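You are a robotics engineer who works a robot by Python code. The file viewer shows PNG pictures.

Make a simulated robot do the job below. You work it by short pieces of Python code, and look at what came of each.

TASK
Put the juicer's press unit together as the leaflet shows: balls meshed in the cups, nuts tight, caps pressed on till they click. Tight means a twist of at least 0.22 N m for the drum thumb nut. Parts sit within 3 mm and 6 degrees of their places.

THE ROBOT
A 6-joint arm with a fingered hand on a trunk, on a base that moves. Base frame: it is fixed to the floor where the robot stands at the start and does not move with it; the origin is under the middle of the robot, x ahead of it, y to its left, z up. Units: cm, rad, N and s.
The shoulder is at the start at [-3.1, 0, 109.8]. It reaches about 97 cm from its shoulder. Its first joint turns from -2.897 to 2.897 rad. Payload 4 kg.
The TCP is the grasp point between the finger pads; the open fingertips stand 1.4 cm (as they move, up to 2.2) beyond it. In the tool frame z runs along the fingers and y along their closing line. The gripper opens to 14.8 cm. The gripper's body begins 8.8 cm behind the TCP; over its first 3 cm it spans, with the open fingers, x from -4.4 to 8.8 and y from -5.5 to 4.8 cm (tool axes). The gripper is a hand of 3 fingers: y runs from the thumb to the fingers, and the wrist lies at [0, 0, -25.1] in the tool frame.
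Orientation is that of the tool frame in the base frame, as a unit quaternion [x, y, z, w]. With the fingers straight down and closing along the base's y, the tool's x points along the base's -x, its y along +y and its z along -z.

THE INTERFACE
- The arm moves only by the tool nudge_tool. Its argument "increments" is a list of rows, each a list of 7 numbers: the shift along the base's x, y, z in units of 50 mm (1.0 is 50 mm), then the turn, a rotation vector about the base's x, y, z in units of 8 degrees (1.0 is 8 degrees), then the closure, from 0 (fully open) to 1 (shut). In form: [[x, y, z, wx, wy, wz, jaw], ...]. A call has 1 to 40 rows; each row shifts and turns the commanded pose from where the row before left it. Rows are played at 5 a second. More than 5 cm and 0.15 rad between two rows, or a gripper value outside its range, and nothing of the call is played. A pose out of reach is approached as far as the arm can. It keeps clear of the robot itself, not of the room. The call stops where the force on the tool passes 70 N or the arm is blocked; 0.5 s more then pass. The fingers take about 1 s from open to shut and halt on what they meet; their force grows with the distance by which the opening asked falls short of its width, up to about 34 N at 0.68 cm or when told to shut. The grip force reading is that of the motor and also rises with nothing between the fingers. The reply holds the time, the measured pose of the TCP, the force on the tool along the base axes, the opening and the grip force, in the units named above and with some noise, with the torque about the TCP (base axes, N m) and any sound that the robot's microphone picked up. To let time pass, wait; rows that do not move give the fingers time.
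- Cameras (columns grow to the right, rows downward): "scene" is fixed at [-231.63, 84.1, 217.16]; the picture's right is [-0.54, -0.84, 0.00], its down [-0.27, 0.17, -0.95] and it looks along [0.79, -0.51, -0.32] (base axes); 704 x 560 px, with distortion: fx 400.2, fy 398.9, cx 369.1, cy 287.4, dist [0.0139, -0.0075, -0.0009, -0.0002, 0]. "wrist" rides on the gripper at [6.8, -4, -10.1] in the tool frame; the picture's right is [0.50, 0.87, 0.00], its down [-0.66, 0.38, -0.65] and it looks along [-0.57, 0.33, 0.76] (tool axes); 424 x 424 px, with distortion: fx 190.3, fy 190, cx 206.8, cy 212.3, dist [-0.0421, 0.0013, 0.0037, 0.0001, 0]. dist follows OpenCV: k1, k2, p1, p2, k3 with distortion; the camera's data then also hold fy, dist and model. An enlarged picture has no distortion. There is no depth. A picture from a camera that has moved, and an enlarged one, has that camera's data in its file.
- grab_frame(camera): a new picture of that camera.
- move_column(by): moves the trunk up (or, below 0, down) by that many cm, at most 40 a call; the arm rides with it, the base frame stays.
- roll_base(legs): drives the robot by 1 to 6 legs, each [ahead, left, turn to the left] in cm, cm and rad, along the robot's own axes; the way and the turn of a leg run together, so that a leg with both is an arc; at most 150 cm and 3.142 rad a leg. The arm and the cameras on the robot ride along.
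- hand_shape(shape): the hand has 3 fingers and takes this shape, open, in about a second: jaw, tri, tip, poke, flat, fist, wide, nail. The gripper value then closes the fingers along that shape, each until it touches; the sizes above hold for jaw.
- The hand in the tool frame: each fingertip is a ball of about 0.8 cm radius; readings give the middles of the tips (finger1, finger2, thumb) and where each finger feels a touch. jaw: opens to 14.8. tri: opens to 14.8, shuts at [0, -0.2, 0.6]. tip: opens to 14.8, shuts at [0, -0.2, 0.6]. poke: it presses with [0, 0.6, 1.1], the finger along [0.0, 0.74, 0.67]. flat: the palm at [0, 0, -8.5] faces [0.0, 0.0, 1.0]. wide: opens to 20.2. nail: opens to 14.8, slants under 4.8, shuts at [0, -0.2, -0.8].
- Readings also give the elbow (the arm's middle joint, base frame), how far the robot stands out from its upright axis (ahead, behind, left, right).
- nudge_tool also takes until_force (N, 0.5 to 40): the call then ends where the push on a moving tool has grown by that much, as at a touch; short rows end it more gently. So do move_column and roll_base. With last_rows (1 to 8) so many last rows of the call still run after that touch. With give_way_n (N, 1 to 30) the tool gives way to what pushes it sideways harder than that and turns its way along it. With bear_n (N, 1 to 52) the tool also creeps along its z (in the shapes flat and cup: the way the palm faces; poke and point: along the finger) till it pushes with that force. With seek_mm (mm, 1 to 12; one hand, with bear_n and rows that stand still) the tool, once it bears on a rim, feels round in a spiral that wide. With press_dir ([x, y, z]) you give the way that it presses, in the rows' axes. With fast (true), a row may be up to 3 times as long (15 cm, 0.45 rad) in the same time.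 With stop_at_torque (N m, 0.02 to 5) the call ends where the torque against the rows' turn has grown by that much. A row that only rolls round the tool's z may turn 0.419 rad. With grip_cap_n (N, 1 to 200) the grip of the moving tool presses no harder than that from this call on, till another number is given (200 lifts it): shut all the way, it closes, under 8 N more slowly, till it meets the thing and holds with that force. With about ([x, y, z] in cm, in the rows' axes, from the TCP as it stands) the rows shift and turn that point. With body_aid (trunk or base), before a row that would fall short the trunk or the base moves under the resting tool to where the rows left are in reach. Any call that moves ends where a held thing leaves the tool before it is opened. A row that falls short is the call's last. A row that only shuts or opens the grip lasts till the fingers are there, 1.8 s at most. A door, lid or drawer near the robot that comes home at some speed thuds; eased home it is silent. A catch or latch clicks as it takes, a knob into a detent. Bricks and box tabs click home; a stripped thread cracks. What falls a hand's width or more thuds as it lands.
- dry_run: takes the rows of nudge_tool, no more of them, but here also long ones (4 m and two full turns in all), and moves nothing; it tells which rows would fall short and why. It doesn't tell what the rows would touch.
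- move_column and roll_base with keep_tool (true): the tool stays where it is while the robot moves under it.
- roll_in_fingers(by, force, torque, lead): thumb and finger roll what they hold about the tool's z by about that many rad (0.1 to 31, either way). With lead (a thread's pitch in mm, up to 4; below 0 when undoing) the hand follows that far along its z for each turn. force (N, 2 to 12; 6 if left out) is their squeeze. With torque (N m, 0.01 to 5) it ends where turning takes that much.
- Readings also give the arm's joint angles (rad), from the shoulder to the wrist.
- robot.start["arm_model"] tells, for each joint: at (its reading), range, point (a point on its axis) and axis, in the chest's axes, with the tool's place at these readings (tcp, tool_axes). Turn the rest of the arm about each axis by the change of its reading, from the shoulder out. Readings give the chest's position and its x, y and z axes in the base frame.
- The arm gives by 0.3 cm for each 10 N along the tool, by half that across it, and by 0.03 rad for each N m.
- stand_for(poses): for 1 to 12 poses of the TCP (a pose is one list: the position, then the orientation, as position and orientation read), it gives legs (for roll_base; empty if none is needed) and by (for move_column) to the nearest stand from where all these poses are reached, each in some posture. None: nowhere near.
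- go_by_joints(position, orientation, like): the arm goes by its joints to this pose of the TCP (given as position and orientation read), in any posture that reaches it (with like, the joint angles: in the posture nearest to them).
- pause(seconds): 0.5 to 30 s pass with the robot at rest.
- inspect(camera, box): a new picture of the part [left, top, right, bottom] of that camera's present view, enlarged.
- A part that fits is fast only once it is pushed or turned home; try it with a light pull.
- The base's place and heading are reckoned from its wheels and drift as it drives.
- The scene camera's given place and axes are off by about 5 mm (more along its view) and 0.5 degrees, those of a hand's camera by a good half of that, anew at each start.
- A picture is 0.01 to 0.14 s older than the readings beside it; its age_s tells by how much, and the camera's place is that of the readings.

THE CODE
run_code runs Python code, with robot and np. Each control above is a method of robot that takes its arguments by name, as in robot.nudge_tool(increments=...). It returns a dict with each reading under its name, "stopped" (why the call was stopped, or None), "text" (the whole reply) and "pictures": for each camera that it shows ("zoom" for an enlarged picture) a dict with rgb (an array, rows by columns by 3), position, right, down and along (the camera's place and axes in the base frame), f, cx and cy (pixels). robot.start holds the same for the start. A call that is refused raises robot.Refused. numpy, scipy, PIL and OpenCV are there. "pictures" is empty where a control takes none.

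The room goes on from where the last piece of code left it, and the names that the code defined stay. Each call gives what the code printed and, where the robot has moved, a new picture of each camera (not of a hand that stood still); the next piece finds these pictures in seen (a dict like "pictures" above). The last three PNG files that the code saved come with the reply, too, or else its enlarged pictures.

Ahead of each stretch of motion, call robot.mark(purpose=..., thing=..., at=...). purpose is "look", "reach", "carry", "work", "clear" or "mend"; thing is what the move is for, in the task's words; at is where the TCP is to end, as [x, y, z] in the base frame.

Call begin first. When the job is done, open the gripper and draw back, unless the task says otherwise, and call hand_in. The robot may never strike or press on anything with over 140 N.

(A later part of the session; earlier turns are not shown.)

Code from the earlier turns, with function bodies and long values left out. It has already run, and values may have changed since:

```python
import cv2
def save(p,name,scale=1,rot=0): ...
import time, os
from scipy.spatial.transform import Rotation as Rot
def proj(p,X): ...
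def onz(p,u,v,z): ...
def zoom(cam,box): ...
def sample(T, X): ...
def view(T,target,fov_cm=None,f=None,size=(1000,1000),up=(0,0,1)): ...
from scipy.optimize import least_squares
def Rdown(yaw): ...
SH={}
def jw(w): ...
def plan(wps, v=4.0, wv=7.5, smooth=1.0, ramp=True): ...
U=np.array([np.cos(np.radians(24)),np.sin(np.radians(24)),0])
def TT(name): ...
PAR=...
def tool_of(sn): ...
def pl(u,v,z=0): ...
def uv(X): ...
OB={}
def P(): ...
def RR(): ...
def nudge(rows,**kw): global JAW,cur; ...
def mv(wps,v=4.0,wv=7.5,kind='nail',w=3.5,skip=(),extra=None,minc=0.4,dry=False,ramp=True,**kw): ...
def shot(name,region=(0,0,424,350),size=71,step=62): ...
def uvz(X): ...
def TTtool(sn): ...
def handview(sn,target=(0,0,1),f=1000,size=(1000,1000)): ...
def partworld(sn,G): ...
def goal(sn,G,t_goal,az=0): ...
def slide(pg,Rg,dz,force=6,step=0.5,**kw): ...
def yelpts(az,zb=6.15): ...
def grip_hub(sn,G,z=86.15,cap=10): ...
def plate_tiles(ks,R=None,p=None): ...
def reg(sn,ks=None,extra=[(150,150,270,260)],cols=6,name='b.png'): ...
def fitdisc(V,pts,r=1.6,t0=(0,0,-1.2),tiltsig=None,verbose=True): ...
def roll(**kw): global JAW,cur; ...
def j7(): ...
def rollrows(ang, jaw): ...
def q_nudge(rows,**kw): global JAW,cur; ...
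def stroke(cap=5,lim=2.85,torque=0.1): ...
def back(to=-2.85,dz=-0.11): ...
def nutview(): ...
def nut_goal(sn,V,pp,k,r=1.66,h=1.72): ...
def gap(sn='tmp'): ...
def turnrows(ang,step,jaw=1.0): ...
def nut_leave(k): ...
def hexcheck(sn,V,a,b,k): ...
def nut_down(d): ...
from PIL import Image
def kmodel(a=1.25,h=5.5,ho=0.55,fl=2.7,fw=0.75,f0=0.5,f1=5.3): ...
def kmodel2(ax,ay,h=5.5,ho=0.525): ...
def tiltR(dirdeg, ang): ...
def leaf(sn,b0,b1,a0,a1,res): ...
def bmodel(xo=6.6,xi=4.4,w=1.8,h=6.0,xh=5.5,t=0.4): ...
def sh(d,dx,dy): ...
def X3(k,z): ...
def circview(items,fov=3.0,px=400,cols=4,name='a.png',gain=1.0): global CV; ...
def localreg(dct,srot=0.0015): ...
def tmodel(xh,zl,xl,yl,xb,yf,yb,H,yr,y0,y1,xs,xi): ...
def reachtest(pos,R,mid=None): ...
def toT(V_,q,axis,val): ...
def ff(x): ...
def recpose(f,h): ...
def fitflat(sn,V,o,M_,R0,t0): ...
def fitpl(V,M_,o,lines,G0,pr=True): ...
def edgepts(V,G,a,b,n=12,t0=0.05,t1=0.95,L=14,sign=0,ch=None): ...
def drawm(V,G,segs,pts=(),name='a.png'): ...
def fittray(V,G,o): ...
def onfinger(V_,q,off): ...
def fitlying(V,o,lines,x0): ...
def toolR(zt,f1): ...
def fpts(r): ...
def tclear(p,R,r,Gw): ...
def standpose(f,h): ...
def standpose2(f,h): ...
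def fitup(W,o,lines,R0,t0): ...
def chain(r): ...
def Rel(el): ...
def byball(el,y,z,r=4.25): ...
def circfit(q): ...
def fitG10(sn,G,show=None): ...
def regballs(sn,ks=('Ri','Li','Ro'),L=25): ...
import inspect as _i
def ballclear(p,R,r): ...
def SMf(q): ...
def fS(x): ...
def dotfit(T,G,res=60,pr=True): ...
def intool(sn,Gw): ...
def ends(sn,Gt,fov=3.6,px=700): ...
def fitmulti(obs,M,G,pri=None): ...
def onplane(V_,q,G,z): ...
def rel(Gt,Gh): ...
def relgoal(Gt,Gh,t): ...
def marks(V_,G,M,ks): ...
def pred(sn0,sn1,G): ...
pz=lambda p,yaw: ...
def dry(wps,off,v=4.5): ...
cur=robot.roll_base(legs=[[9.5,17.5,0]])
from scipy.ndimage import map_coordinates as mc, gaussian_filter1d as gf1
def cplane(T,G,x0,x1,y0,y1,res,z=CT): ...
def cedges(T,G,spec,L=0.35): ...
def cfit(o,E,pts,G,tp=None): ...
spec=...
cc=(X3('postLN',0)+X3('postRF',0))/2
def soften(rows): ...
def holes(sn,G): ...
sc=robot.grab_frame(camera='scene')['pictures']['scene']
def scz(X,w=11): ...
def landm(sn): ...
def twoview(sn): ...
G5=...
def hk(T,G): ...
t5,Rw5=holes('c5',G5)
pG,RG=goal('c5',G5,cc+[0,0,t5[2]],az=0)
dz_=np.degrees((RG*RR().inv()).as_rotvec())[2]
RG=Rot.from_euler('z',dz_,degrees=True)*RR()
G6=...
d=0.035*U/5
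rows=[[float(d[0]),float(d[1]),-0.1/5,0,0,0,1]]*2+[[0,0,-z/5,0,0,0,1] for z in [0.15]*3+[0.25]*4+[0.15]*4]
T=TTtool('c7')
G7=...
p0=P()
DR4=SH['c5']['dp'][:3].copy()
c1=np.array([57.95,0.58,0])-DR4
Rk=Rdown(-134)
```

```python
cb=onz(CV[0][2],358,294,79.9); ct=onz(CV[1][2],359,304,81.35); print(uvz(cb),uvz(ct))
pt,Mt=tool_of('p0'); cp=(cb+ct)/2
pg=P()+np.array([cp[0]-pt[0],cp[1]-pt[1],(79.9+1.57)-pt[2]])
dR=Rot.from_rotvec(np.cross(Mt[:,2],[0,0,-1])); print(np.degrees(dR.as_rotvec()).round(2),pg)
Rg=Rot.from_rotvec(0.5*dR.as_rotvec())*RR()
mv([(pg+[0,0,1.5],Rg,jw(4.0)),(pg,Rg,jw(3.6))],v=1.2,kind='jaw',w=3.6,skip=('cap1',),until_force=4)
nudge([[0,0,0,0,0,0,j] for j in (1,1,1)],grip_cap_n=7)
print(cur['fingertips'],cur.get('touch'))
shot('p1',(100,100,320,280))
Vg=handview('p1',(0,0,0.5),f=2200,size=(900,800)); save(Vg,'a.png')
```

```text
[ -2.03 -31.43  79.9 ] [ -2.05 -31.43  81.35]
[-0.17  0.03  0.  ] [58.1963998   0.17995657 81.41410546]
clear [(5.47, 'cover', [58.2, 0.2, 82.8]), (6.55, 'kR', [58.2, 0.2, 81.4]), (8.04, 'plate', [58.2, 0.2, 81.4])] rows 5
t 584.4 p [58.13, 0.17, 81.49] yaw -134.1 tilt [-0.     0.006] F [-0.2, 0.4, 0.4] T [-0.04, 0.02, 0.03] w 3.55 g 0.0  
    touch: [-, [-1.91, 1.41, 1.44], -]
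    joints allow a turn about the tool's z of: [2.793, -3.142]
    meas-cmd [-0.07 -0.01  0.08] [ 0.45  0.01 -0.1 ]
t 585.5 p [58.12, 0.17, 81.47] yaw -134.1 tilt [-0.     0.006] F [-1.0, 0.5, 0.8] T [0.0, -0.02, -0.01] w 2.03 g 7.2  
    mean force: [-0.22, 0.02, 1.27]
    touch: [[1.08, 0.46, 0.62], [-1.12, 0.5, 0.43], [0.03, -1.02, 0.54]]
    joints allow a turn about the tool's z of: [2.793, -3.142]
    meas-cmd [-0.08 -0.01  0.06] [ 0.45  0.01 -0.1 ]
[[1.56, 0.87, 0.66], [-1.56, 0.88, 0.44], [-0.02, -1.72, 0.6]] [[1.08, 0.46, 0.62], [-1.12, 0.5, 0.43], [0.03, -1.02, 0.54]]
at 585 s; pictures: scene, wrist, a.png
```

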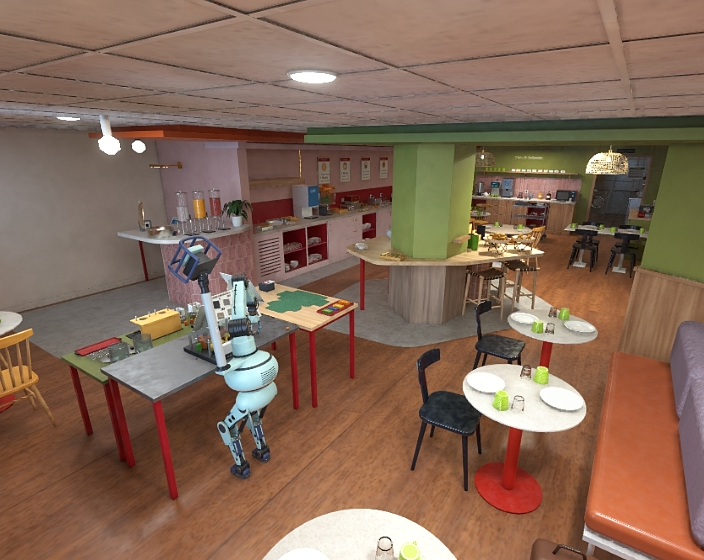

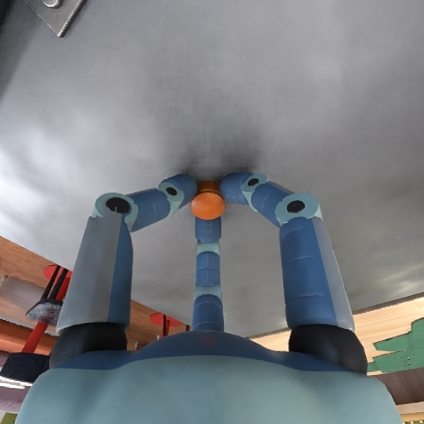

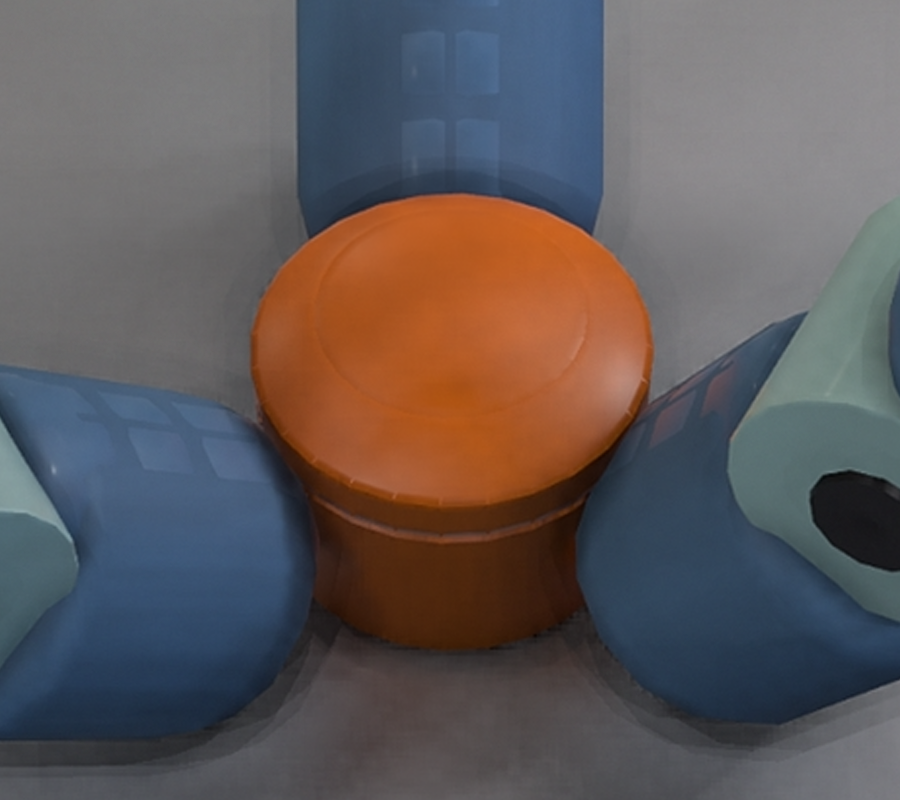

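```python
def capfit(T,G,L=0.12,pr=True,free=True):
    o=np.array(T[0]['position'],float)
    for it in range(2):
        a0=np.degrees(np.arctan2(*G[0].inv().apply(o-G[1])[[1,0]])); obs=[]
        for z,r,angs,sg in((1.45,1.19,list(range(95,266,10)),0),(1.45,1.19,list(range(-60,61,10)),-1),(0,1.19,list(range(-35,36,7)),0)):
            for a in angs:
                s_=np.arange(-L,L+1e-6,0.005); aa=np.radians(a0+a+np.linspace(-2,2,5))
                X=np.stack(np.broadcast_arrays(np.cos(aa)[:,None]*(r+s_),np.sin(aa)[:,None]*(r+s_),z),-1)
                g=gf1(sample(T,G[0].apply(X.reshape(-1,3)).reshape(X.shape)+G[1]).astype(float).mean(0),2,axis=0)
                c=(g[:,0]-g[:,2])/(g[:,0]+g[:,2]+10) if sg==0 else g[:,0]
                j=np.argmin(np.gradient(c))
                if 2<j<len(s_)-3: obs.append((z,r,G[0].apply(X[2,j])+G[1]))
        def f(x):
            R=G[0]*Rot.from_rotvec([x[0],x[1],0]); oo=R.inv().apply(o-x[2:]); e=[]
            for z,r,X in obs:
                d=R.inv().apply(X-o); h=oo+d*(z-oo[2])/d[2]; e.append((np.hypot(h[0],h[1])-r)/0.012)
            return np.array(e)
        s=least_squares(f,np.r_[0,0,G[1]],loss='soft_l1'); G=(G[0]*Rot.from_rotvec([s.x[0],s.x[1],0]),s.x[2:]); L=0.06
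    sd=np.sqrt(np.diag(np.linalg.inv(s.jac.T@s.jac)))
    if pr: print('cap n',len(obs),'axis',G[0].apply([0,0,1]).round(3),'bottom',G[1].round(3),'sd',sd.round(3),'rms',np.sqrt(np.mean(s.fun**2)).round(2))
    return G
Gc0=capfit(TTtool('p1'),(Rot.from_euler('x',180,degrees=True),np.array([0,0,1.47])))
partworld('p1',Gc0)
OB.pop('cap1')
tgt=X3('postRF',98.8)-DR4
robot.mark(purpose='carry',thing='orange cap',at=[float(x) for x in tgt-[0,0,2.2]])
nudge([[0,0,z/5,0,0,0,1] for z in(0.3,0.7,1.2)],grip_cap_n=14)
mv([(P()+[0,0,6],Rk,1),(pl(2,-26,98.5),Rk,1),(pl(7.5,-19,100),Rk,1),(tgt+[0,0,0.7],Rk,1),(tgt,Rk,1)],v=2.4,kind='jaw',w=2.4)
print(cur['fingertips'],cur.get('touch'))
shot('p2',(0,0,424,300))
Gc=capfit(TTtool('p2'),Gc0); partworld('p2',Gc)
Vg=handview('p2',(0,0,2.2),f=1800,size=(900,900)); save(Vg,'b.png')
SH['p2']['dp']=np.r_[DR4,0,0,0]
circview([('p2',X3('postRF',96.38),0.28),('p2',X3('postRF',94.55),0.88),('p2',X3('postRF',83.4),0.88),('p2',X3('postRN',94.55),0.88),('p2',X3('sqR',89),0.6),('p2',X3('shRF',93.4),1.67),('p2',X3('pinFR',89.4),0.47),('p2',X3('shRN',93.4),1.67)],fov=3,px=360,cols=4)
```

```text
cap n 42 axis [-0.011  0.019 -1.   ] bottom [ 0.135 -0.102  1.2  ] sd [0.006 0.005 0.015 0.012 0.02 ] rms 1.04
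p1 tool [ 5.812e+01 -6.000e-02  8.143e+01] part origin [58.142  0.113 80.234] uv [ -1.849 -31.398] az(plate) 22.29 axis tilt deg (U,V) [-0.27 -1.41]
t 586.5 p [58.07, 0.1, 83.59] yaw -134.1 tilt [-0.     0.006] F [-0.6, 0.6, -0.8] T [0.02, -0.02, -0.03] w 1.89 g 14.0  
    touch: [[1.11, 0.52, 0.51], [-1.02, 0.52, 0.42], [0.01, -1.17, 0.46]]
    joints allow a turn about the tool's z of: [2.793, -3.142]
    meas-cmd [-0.13 -0.08 -0.02] [ 0.45  0.01 -0.1 ]
clear [(0.98, 'postRF', [62.9, 18.9, 98.8]), (2.2, 'cover', [62.9, 18.9, 98.8]), (7.38, 'nRF', [62.9, 18.9, 98.8])] rows 14
t 589.7 p [62.65, 18.97, 98.81] yaw -134.1 tilt [-0.     0.006] F [-0.2, -0.3, -0.8] T [-0.02, -0.03, 0.01] w 1.91 g 13.8  
    touch: [[0.97, 0.44, 0.45], [-1.12, 0.32, 0.48], [0.09, -1.19, 0.44]]
    joints allow a turn about the tool's z of: [2.269, -3.491]
    meas-cmd [-0.3   0.02  0.01] [ 0.36  0.03 -0.1 ]
[[1.45, 0.84, 0.46], [-1.37, 0.81, 0.47], [-0.08, -1.63, 0.57]] [[0.97, 0.44, 0.45], [-1.12, 0.32, 0.48], [0.09, -1.19, 0.44]]
cap n 41 axis [-0.011 -0.033 -0.999] bottom [ 0.088 -0.125  1.14 ] sd [0.009 0.005 0.016 0.012 0.02 ] rms 1.25
p2 tool [62.75 18.7  98.82] part origin [62.726 18.855 97.684] uv [  9.818 -16.031] az(plate) 22.47 axis tilt deg (U,V) [-1.42  1.26]
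at 590 s; pictures: scene, wrist, b.png, a.png
```

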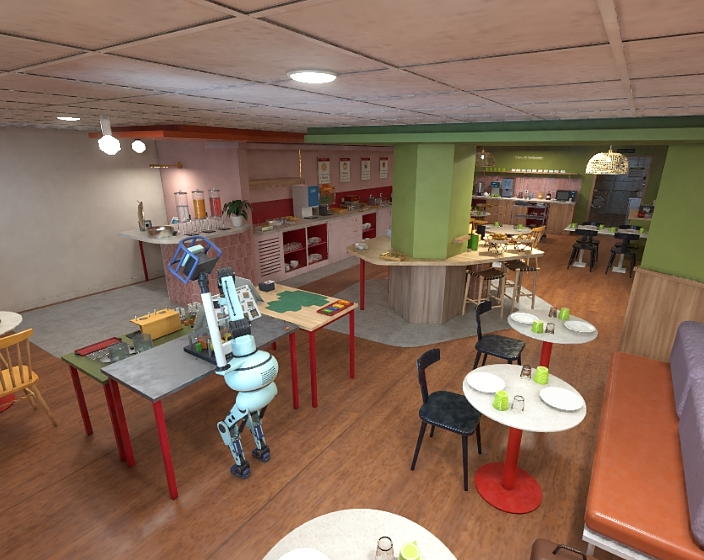

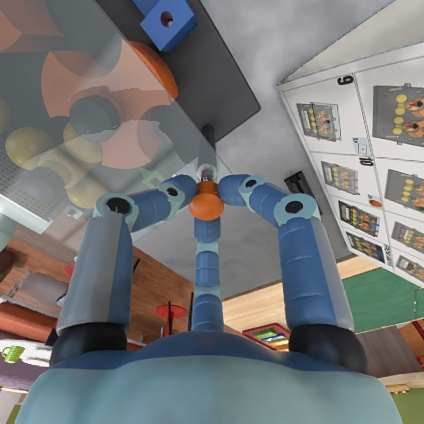

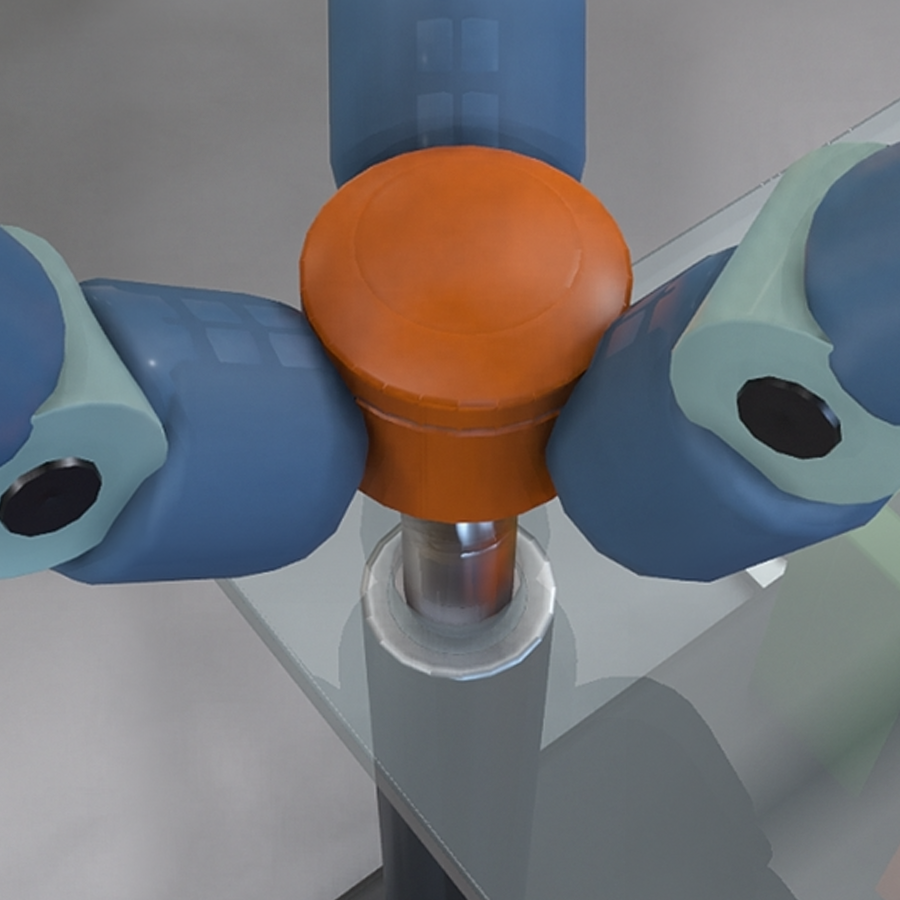

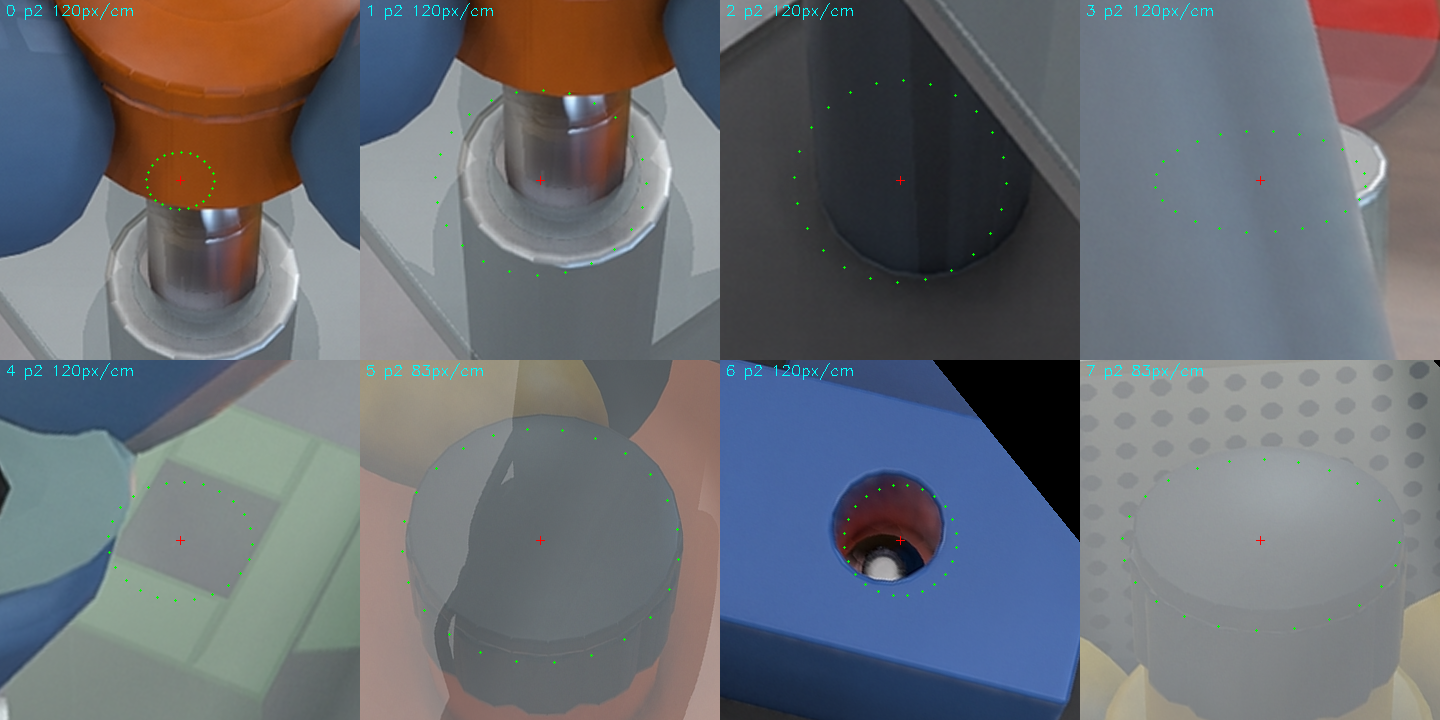

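```python
localreg({1:(564.5,174),2:(922,171),3:(1283,163),4:(199.5,528),5:(544.5,528),6:(888,526),7:(1269,529)},srot=0.004)
src=_i.getsource(capfit).replace('1.45,1.19','1.49,1.22').replace('(0,1.19,','(0,1.22,'); exec(src)
Gc0=capfit(TTtool('p1'),(Rot.from_euler('x',180,degrees=True),np.array([0,0,1.47])))
Gc=capfit(TTtool('p2'),(Gc[0],np.array([-0.08,-0.03,1.42]))); tc,Rwc=partworld('p2',Gc)
pinw=onz(CV[1][2],564.5-360,174,94.55)
v_=view(TT('p2'),X3('postRF',94.55),fov_cm=3,size=(720,720)); im=v_['rgb'].copy()
for a in np.radians(np.arange(0,360,10)):
    for c_,r_,col in((X3('postRF',94.55),0.88,(0,255,0)),(X3('postRF',96.0),0.48,(0,255,255))):
        q=proj(v_,c_+r_*np.array([np.cos(a),np.sin(a),0])); cv2.circle(im,(int(round(q[0])),int(round(q[1]))),1,col,-1)
    q=proj(v_,tc+Rwc.apply(1.22*np.array([np.cos(a),np.sin(a),0]))); cv2.circle(im,(int(round(q[0])),int(round(q[1]))),1,(0,0,255),-1)
save(im,'a.png'); print('cap - pin',(uv(tc)-uv(X3('postRF',0))).round(3),tc[2]-96.38)
```

```text
dt [ 0.156 -0.05  -0.036] drot [ 0.13 -0.02  0.16] res [0.021 0.014 0.016 0.022 0.018 0.018 0.008]
cap n 42 axis [-0.011  0.018 -1.   ] bottom [-0.047  0.004  1.498] sd [0.006 0.005 0.016 0.011 0.02 ] rms 1.01
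cap n 42 axis [-0.008 -0.035 -0.999] bottom [-0.097 -0.024  1.433] sd [0.008 0.005 0.016 0.013 0.021] rms 1.28
p2 tool [62.59 19.09 98.77] part origin [62.51  19.052 97.336] uv [  9.698 -15.765] az(plate) 22.63 axis tilt deg (U,V) [-1.39  1.3 ]
cap - pin [-0.214 -0.256] 0.9555887245387567
at 590 s; pictures: a.png
```

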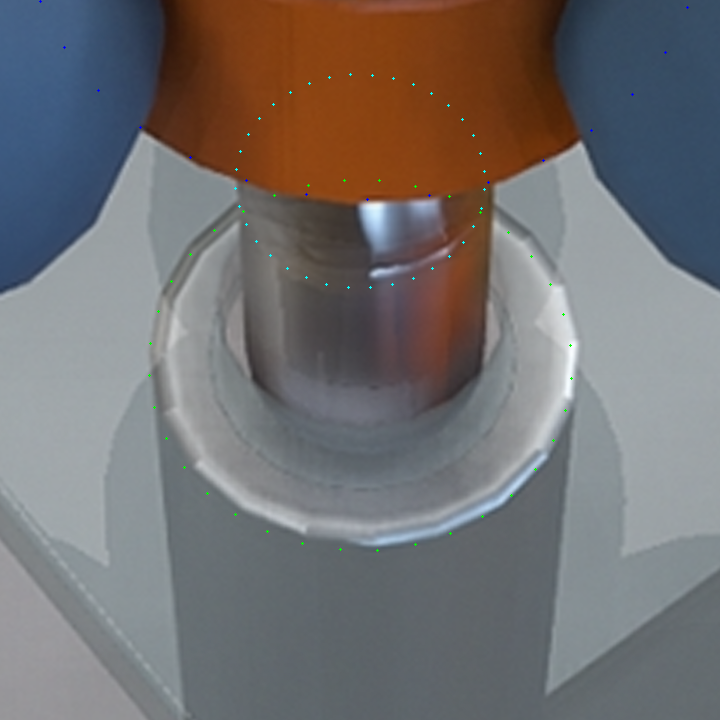

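```python
def capgoal(sn,G,tg,k=0.8):
    t,Rw=partworld(sn,G); p,M=tool_of(sn); dR=Rot.from_rotvec(k*np.cross(Rw.apply([0,0,1]),[0,0,1]))
    pn=np.array(tg)+dR.apply(p-t); print('delta',(pn-p).round(2),np.degrees(dR.as_rotvec()).round(2)); return P()+pn-p,dR*RR()
pG,RG=capgoal('p2',Gc,X3('postRF',96.62))
nudge(plan([(pG,RG,1)],v=0.35,wv=0.8,ramp=False)+[[0,0,0,0,0,0,1]])
shot('p3',(0,0,424,300)); SH['p3']['dp']=SH['p2']['dp'].copy()
Gc=capfit(TTtool('p3'),Gc); tc,Rwc=partworld('p3',Gc); print('cap - pin',(uv(tc)-uv(X3('postRF',0))).round(3),tc[2]-96.38)
def lmRF(sn): circview([(sn,X3('postRF',94.55),0.88),(sn,X3('postRF',83.4),0.88),(sn,X3('shRF',93.4),1.67),(sn,X3('pinFR',89.4),0.47)],fov=3,px=360,cols=4)
lmRF('p3')
```

```text
p2 tool [62.59 19.09 98.77] part origin [62.51  19.052 97.336] uv [  9.698 -15.765] az(plate) 22.63 axis tilt deg (U,V) [-1.39  1.3 ]
delta [ 0.13  0.31 -0.72] [ 0.51  1.43 -0.  ]
t 590.8 p [62.95, 19.18, 98.13] yaw -133.7 tilt [-0.023  0.014] F [-0.4, -0.2, 1.0] T [0.01, -0.01, 0.0] w 1.98 g 13.8  
    touch: [[1.15, 0.43, 0.47], [-1.12, 0.32, 0.52], [-0.07, -1.15, 0.49]]
    joints allow a turn about the tool's z of: [2.269, -3.491]
    meas-cmd [-0.13 -0.07  0.05] [ 0.3 -0.1  0.3]
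cap n 41 axis [-0.001 -0.021 -1.   ] bottom [-0.084 -0.061  1.417] sd [0.009 0.005 0.018 0.014 0.022] rms 1.28
p3 tool [62.89 19.3  97.91] part origin [62.756 19.3   96.492] uv [ 10.022 -15.635] az(plate) 22.87 axis tilt deg (U,V) [ 0.17 -0.16]
cap - pin [ 0.11  -0.125] 0.1123432137618039
at 591 s; pictures: scene, wrist, a.png
```

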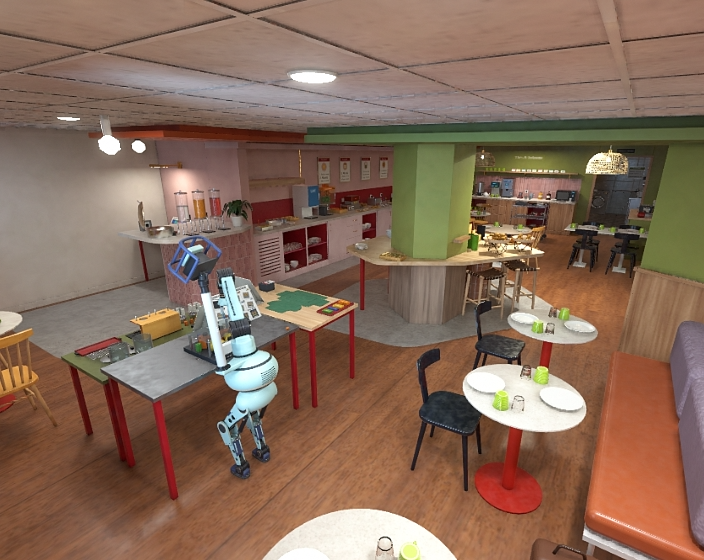

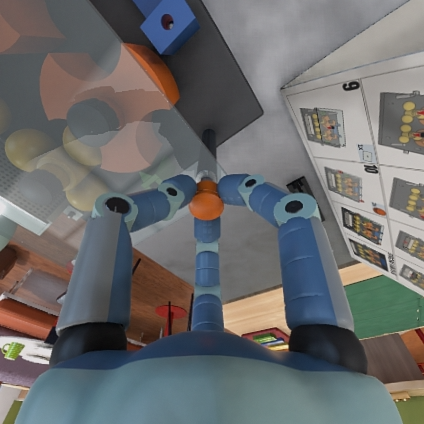

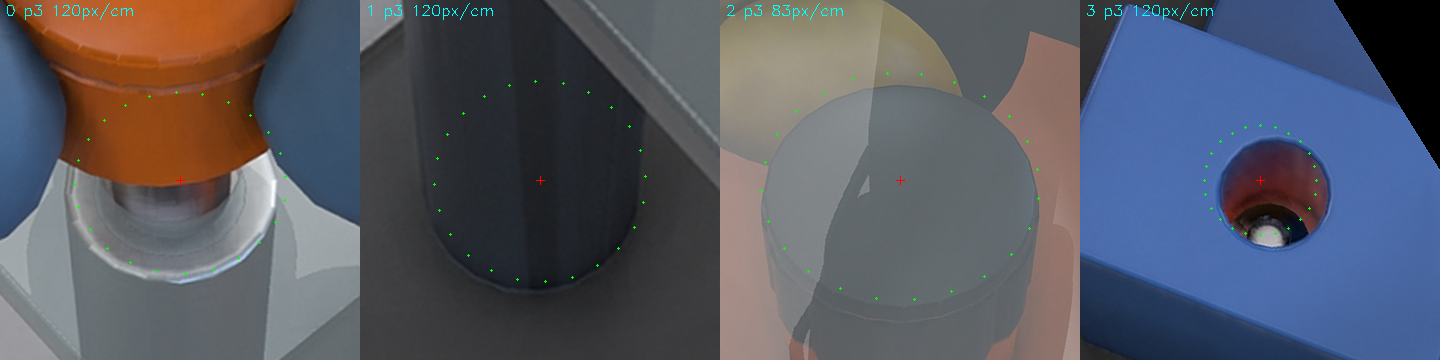

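```python
localreg({0:(171,192),1:(533,191),2:(900,199),3:(1274,193)},srot=0.003)
tc,Rwc=partworld('p3',Gc); print('cap - pin',(uv(tc)-uv(X3('postRF',0))).round(3),tc[2]-96.38)
dxy=X3('postRF',0)-tc; dxy[2]=0
assert np.linalg.norm(dxy)<0.25
robot.mark(purpose='work',thing='orange cap',at=[float(x) for x in P()+[0,0,-1.5]])
rows=[[float(dxy[0]/5),float(dxy[1]/5),-0.05/5,0,0,0,1]]+[[0,0,-z/5,0,0,0,1] for z in [0.15]*3+[0.2]*8]
nudge(rows,until_force=10,grip_cap_n=24); print(cur['text'])
shot('p4',(0,0,424,300)); SH['p4']['dp']=SH['p3']['dp'].copy()
Gc=capfit(TTtool('p4'),Gc,L=0.2); tc,Rwc=partworld('p4',Gc); print('cap - pin',(uv(tc)-uv(X3('postRF',0))).round(3),'above cover',tc[2]-95.05)
lmRF('p4'); save(handview('p4',(0,0,1.5),f=1800,size=(900,900)),'b.png')
```

```text
dt [-0.116  0.015  0.187] drot [-0.05 -0.01  0.18] res [0.026 0.022 0.033 0.026]
p3 tool [62.79 19.3  98.1 ] part origin [62.665 19.299 96.686] uv [  9.939 -15.6  ] az(plate) 23.05 axis tilt deg (U,V) [ 0.18 -0.11]
cap - pin [ 0.026 -0.091] 0.30556313189286755
t 593.8 p [62.83, 19.19, 96.6] yaw -133.7 tilt [-0.021  0.013] F [0.3, -4.2, 0.5] T [0.01, -0.01, -0.03] w 2.06 g 23.5 STOP stopped in row 12: the force on the tool changed by as much as was asked; the commanded pose now lies on the row's line, as far along as the tool got
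    touch: [[0.96, 0.47, 0.53], [-1.1, 0.35, 0.52], [-0.02, -1.21, 0.49]]
    joints allow a turn about the tool's z of: [2.269, -3.491]
    stopped in row 12: the force on the tool changed by as much as was asked; the commanded pose now lies on the row's line, as far along as the tool got
time_s: 593.8
position: [62.83, 19.19, 96.6]
orientation: [0.919, 0.393, -0.007, -0.01]
contact_force: [0.3, -4.2, 0.5]
wrist_torque: [0.01, -0.01, -0.03]
grip_width: 2.06
grip_force: 23.5
shape: jaw
fingertips: [[1.35, 0.76, 0.48], [-1.37, 0.81, 0.47], [-0.04, -1.66, 0.54]]
touch: [[0.96, 0.47, 0.53], [-1.1, 0.35, 0.52], [-0.02, -1.21, 0.49]]
joint angles: [0.524, 0.482, 0.0, 1.559, 0.103, 0.991, 0.595]
elbow: [32.91, 23.54, 138.01]
joints allow a turn about the tool's z of: [2.269, -3.491]
trunk travel left (down, up): [-25.0, 6.7]
robot x, y, heading: [11.29, 25.49, 0.41]
stands out: [52.5, 29.3, 34.9, 32.3]
chest position: [5.55, 22.78, 110.19]
chest axes: [[0.9067, 0.3926, -0.1539], [-0.3973, 0.9177, 0.0002], [0.1413, 0.0609, 0.9881]]
stopped in row 12: the force on the tool changed by as much as was asked; the commanded pose now lies on the row's line, as far along as the tool got
cap n 42 axis [-0.003 -0.026 -1.   ] bottom [-0.113 -0.037  1.375] sd [0.008 0.005 0.015 0.011 0.019] rms 1.29
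p4 tool [62.64 19.38 96.76] part origin [62.506 19.346 95.387] uv [  9.811 -15.493] az(plate) 23.06 axis tilt deg (U,V) [-0.11  0.07]
cap - pin [-0.101  0.016] above cover 0.3367071775997914
at 594 s; pictures: scene, wrist, a.png, b.png
```

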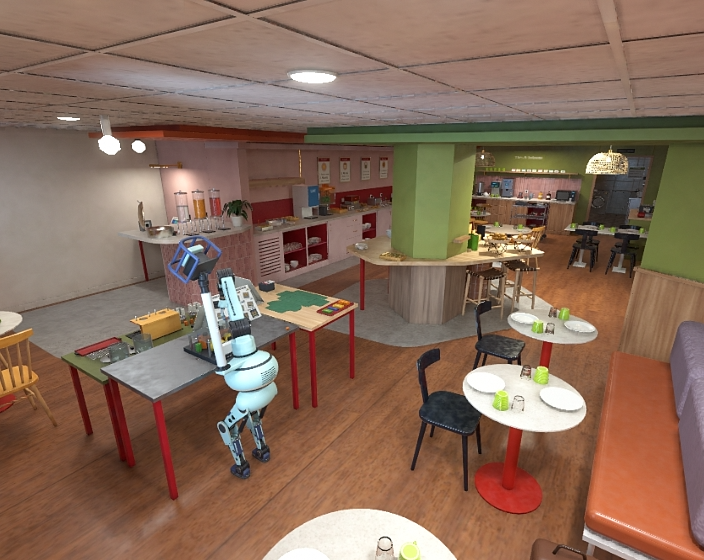

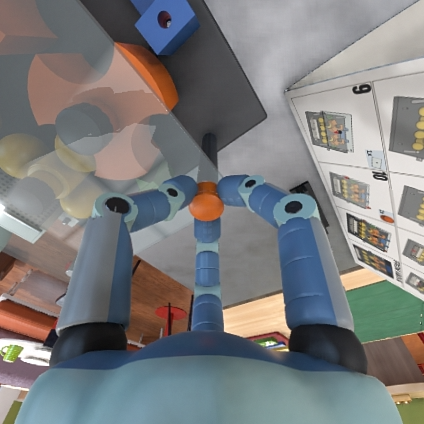

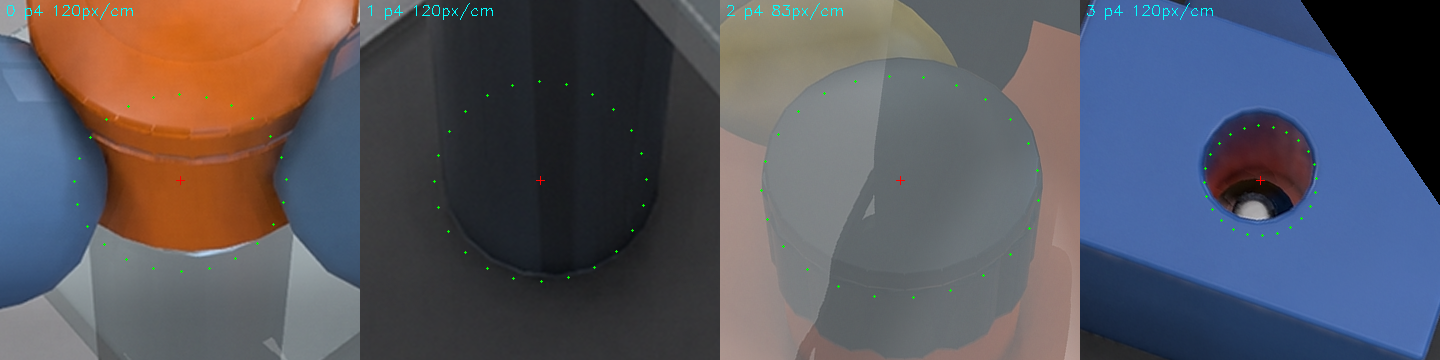

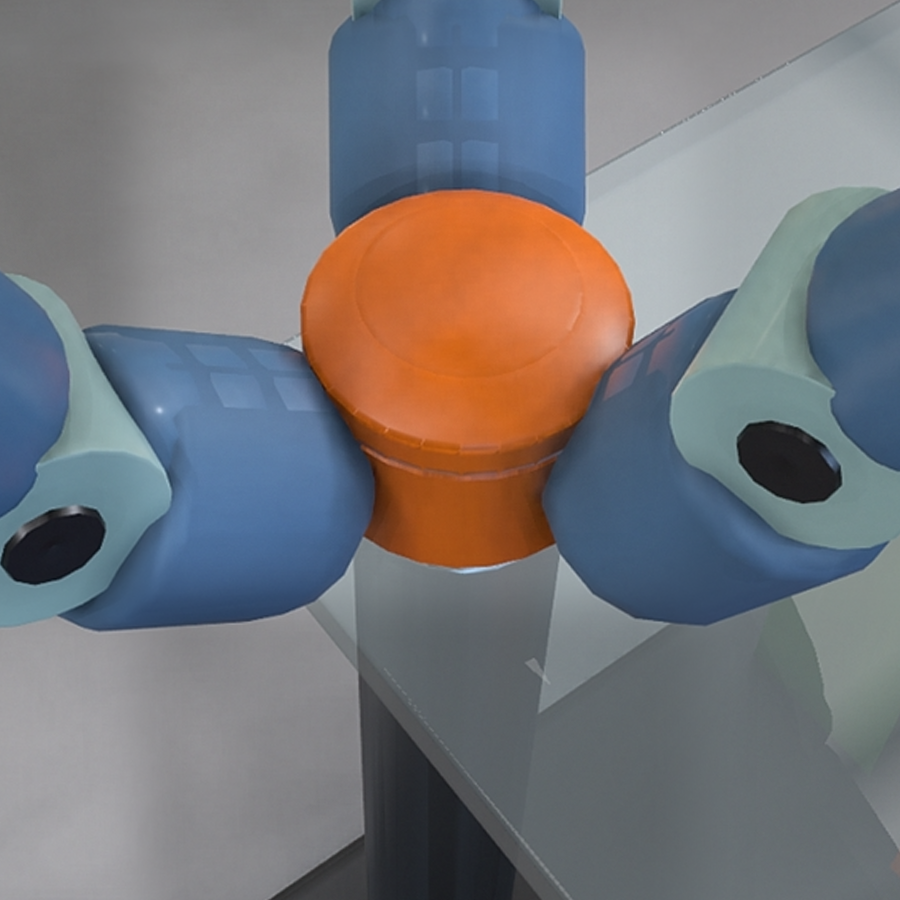

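```python
localreg({0:(192,165),1:(549,173),2:(902,165),3:(1258,165)},srot=0.003)
tc,Rwc=partworld('p4',Gc); print('cap - pin',(uv(tc)-uv(X3('postRF',0))).round(3),'above cover',tc[2]-95.05)
rows=[[0,-0.06/5,-0.1/5,0,0,0,1]]+[[0,0,-0.15/5,0,0,0,1]]*8
nudge(rows,until_force=24,grip_cap_n=32); print(cur['text'][:420]); print([l for l in cur['text'].split('\n') if 'sound' in l or 'click' in l])
shot('p5',(0,0,424,300)); SH['p5']['dp']=SH['p4']['dp'].copy()
Gc=capfit(TTtool('p5'),Gc,L=0.2); tc,Rwc=partworld('p5',Gc); print('cap - pin',(uv(tc)-uv(X3('postRF',0))).round(3),'above cover',tc[2]-95.05)
lmRF('p5'); save(handview('p5',(0,0,1.5),f=1800,size=(900,900)),'b.png')
```

```text
dt [ 0.09  -0.014 -0.226] drot [-0.04  0.06  0.02] res [0.017 0.001 0.017 0.018]
p4 tool [62.72 19.36 96.54] part origin [62.586 19.322 95.169] uv [  9.876 -15.547] az(plate) 23.08 axis tilt deg (U,V) [-0.04  0.08]
cap - pin [-0.037 -0.038] above cover 0.11905663126711374
t 596.2 p [62.74, 19.08, 96.57] yaw -133.7 tilt [-0.021  0.013] F [-0.5, 0.9, 3.1] T [-0.01, -0.06, -0.03] w 2.12 g 32.5 STOP stopped in row 9: the force on the tool changed by as much as was asked; the commanded pose now lies on the row's line, as far along as the tool got
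    touch: [[1.08, 0.61, 0.48], [-0.96, 0.58, 0.38], [0.06, -1.09, 0.33]]
    joints allow a turn about the tool's z of: [2.269, -3.491]
    stopped in row 9: the force on the tool changed by as much as was asked; the commanded pose now lies on the row's line, as far along as the tool got
time_s: 596.2
position: [62.74, 19.08, 96.57]
orientation: [0.919, 0.393, -0.007, -0.01]
contact_force: [-0.5, 0.9, 3.1]
wrist_torque: [-0.01, -0.06, -0.03]
grip_width: 2.12
grip_force: 32.5
shape: jaw
fingertips: [[1.33, 0.92, 0.46], [-1.27, 0.89, 0.37], [0.0, -1.59, 0.45]]
touch: [[1.08, 0.61, 0.48], [-0.96, 0.58, 0.38], [0.06, -1.09, 0.33]]
joint angles: [0.524, 0.482, 0.0, 1.56, 0.105, 0.99, 0.593]
elbow: [32.91,
[]
cap n 41 axis [-0.005 -0.021 -1.   ] bottom [-0.091  0.024  1.314] sd [0.008 0.005 0.014 0.012 0.018] rms 1.01
p5 tool [62.69 19.36 96.49] part origin [62.617 19.303 95.171] uv [  9.897 -15.578] az(plate) 23.07 axis tilt deg (U,V) [-0.06 -0.23]
cap - pin [-0.016 -0.068] above cover 0.12148082231239243
at 596 s; pictures: scene, wrist, a.png, b.png
```

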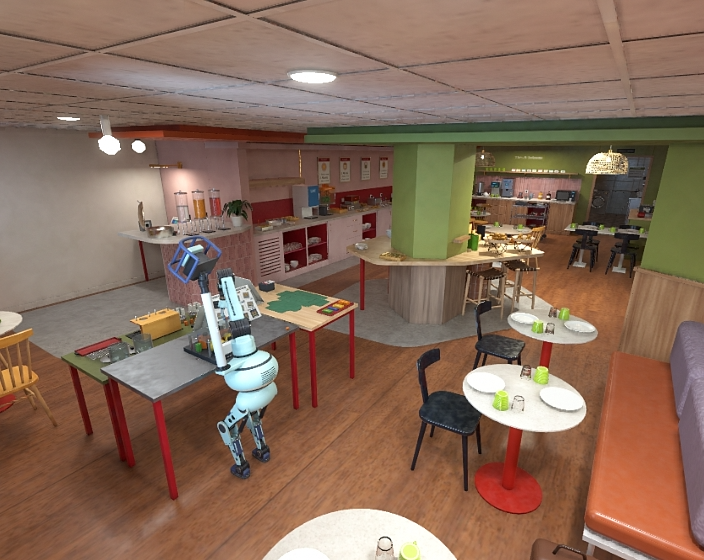

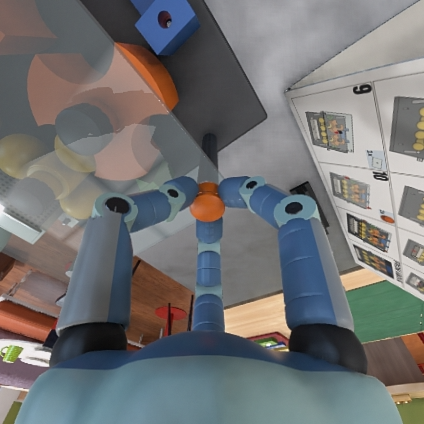

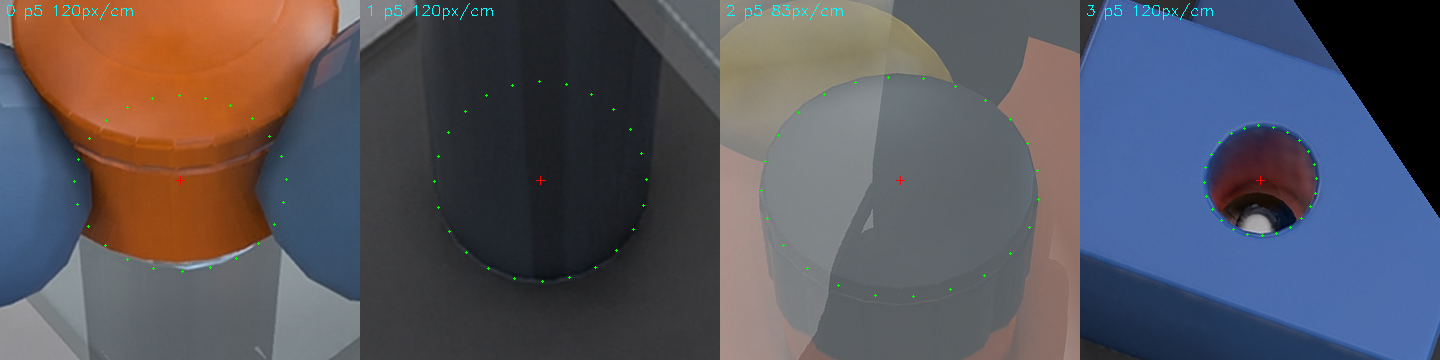

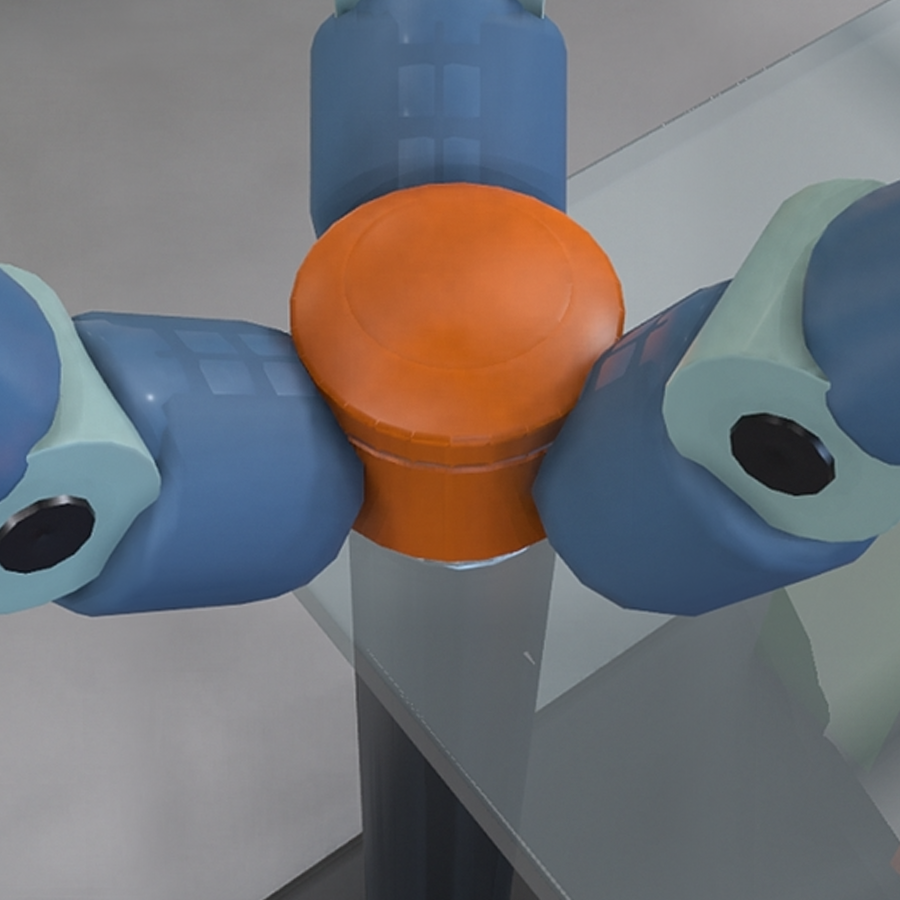

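```python
print(cur['text'][-500:]); print([k for k in cur.keys()])
nudge([[0,0,0,0,0,0,1]]*4,bear_n=38,press_dir=[0,0,-1]); print(cur['text'])
```

```text
, 0.593]
elbow: [32.91, 23.54, 138.01]
joints allow a turn about the tool's z of: [2.269, -3.491]
trunk travel left (down, up): [-25.0, 6.7]
robot x, y, heading: [11.29, 25.49, 0.41]
stands out: [52.4, 29.3, 35.0, 32.2]
chest position: [5.54, 22.82, 110.19]
chest axes: [[0.9067, 0.3926, -0.1539], [-0.3973, 0.9177, -0.0002], [0.1412, 0.0613, 0.9881]]
stopped in row 9: the force on the tool changed by as much as was asked; the commanded pose now lies on the row's line, as far along as the tool got
['stopped', 'text', 'time_s', 'position', 'orientation', 'contact_force', 'wrist_torque', 'grip_width', 'grip_force', 'shape', 'fingertips', 'touch', 'joint angles', 'elbow', "joints allow a turn about the tool's z of", 'trunk travel left (down, up)', 'robot x, y, heading', 'stands out', 'chest position', 'chest axes', 'stopped in row 9', 'pictures']
t 597.1 p [62.73, 19.08, 96.52] yaw -133.6 tilt [-0.013  0.014] F [-3.9, 0.8, 35.9] T [0.09, 0.12, -0.03] w 2.21 g 32.1  
    mean force: [-1.26, -0.38, 23.19]
    touch: [[0.96, 0.6, 0.57], [-0.95, 0.55, 0.58], [0.01, -1.33, 0.65]]
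    joints allow a turn about the tool's z of: [2.269, -3.491]
time_s: 597.1
position: [62.73, 19.08, 96.52]
orientation: [0.919, 0.394, -0.003, -0.009]
contact_force: [-3.9, 0.8, 35.9]
mean force: [-1.26, -0.38, 23.19]
wrist_torque: [0.09, 0.12, -0.03]
grip_width: 2.21
grip_force: 32.1
shape: jaw
fingertips: [[1.33, 0.92, 0.46], [-1.27, 0.89, 0.37], [0.04, -1.56, 0.36]]
touch: [[0.96, 0.6, 0.57], [-0.95, 0.55, 0.58], [0.01, -1.33, 0.65]]
joint angles: [0.524, 0.485, 0.0, 1.56, 0.106, 0.981, 0.592]
elbow: [33.26, 23.47, 138.11]
joints allow a turn about the tool's z of: [2.269, -3.491]
trunk travel left (down, up): [-25.0, 6.7]
robot x, y, heading: [11.28, 25.49, 0.41]
stands out: [52.3, 29.4, 35.1, 32.2]
chest position: [5.34, 22.92, 110.29]
chest axes: [[0.9071, 0.3926, -0.1519], [-0.3973, 0.9177, -0.0012], [0.1389, 0.0614, 0.9884]]
at 597 s; pictures: scene, wrist
```

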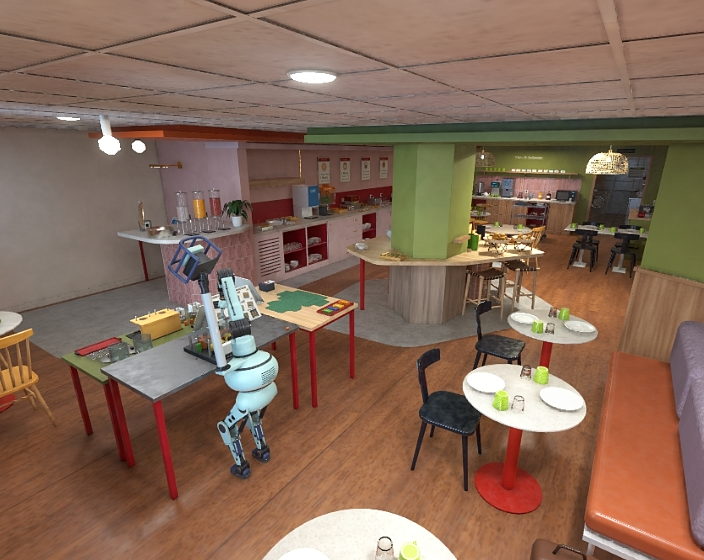

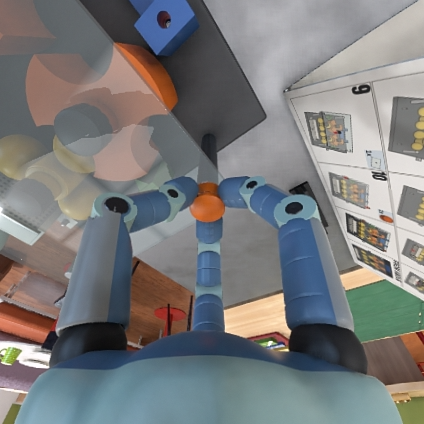

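```python
shot('p6',(0,0,424,300)); SH['p6']['dp']=SH['p4']['dp'].copy()
Gc=capfit(TTtool('p6'),Gc,L=0.2); tc,Rwc=partworld('p6',Gc); print('cap - pin',(uv(tc)-uv(X3('postRF',0))).round(3),'above cover',tc[2]-95.05)
lmRF('p6'); save(handview('p6',(0,0,1.5),f=2600,size=(1100,1000)),'b.png')
q=proj(sc,X3('postRF',96))+[-4.5,0]; Z=zoom('scene',[q[0]-7,q[1]-5.6,q[0]+7,q[1]+5.6]); save(Z,'c.png',1.6)
```

```text
cap n 42 axis [-0.003 -0.016 -1.   ] bottom [-0.092  0.027  1.284] sd [0.009 0.005 0.015 0.013 0.019] rms 1.32
p6 tool [62.6  19.49 96.34] part origin [62.538 19.429 95.058] uv [  9.874 -15.43 ] az(plate) 23.11 axis tilt deg (U,V) [-0.17 -0.32]
cap - pin [-0.039  0.08 ] above cover 0.007669704073407502
at 597 s; pictures: a.png, b.png, c.png
```

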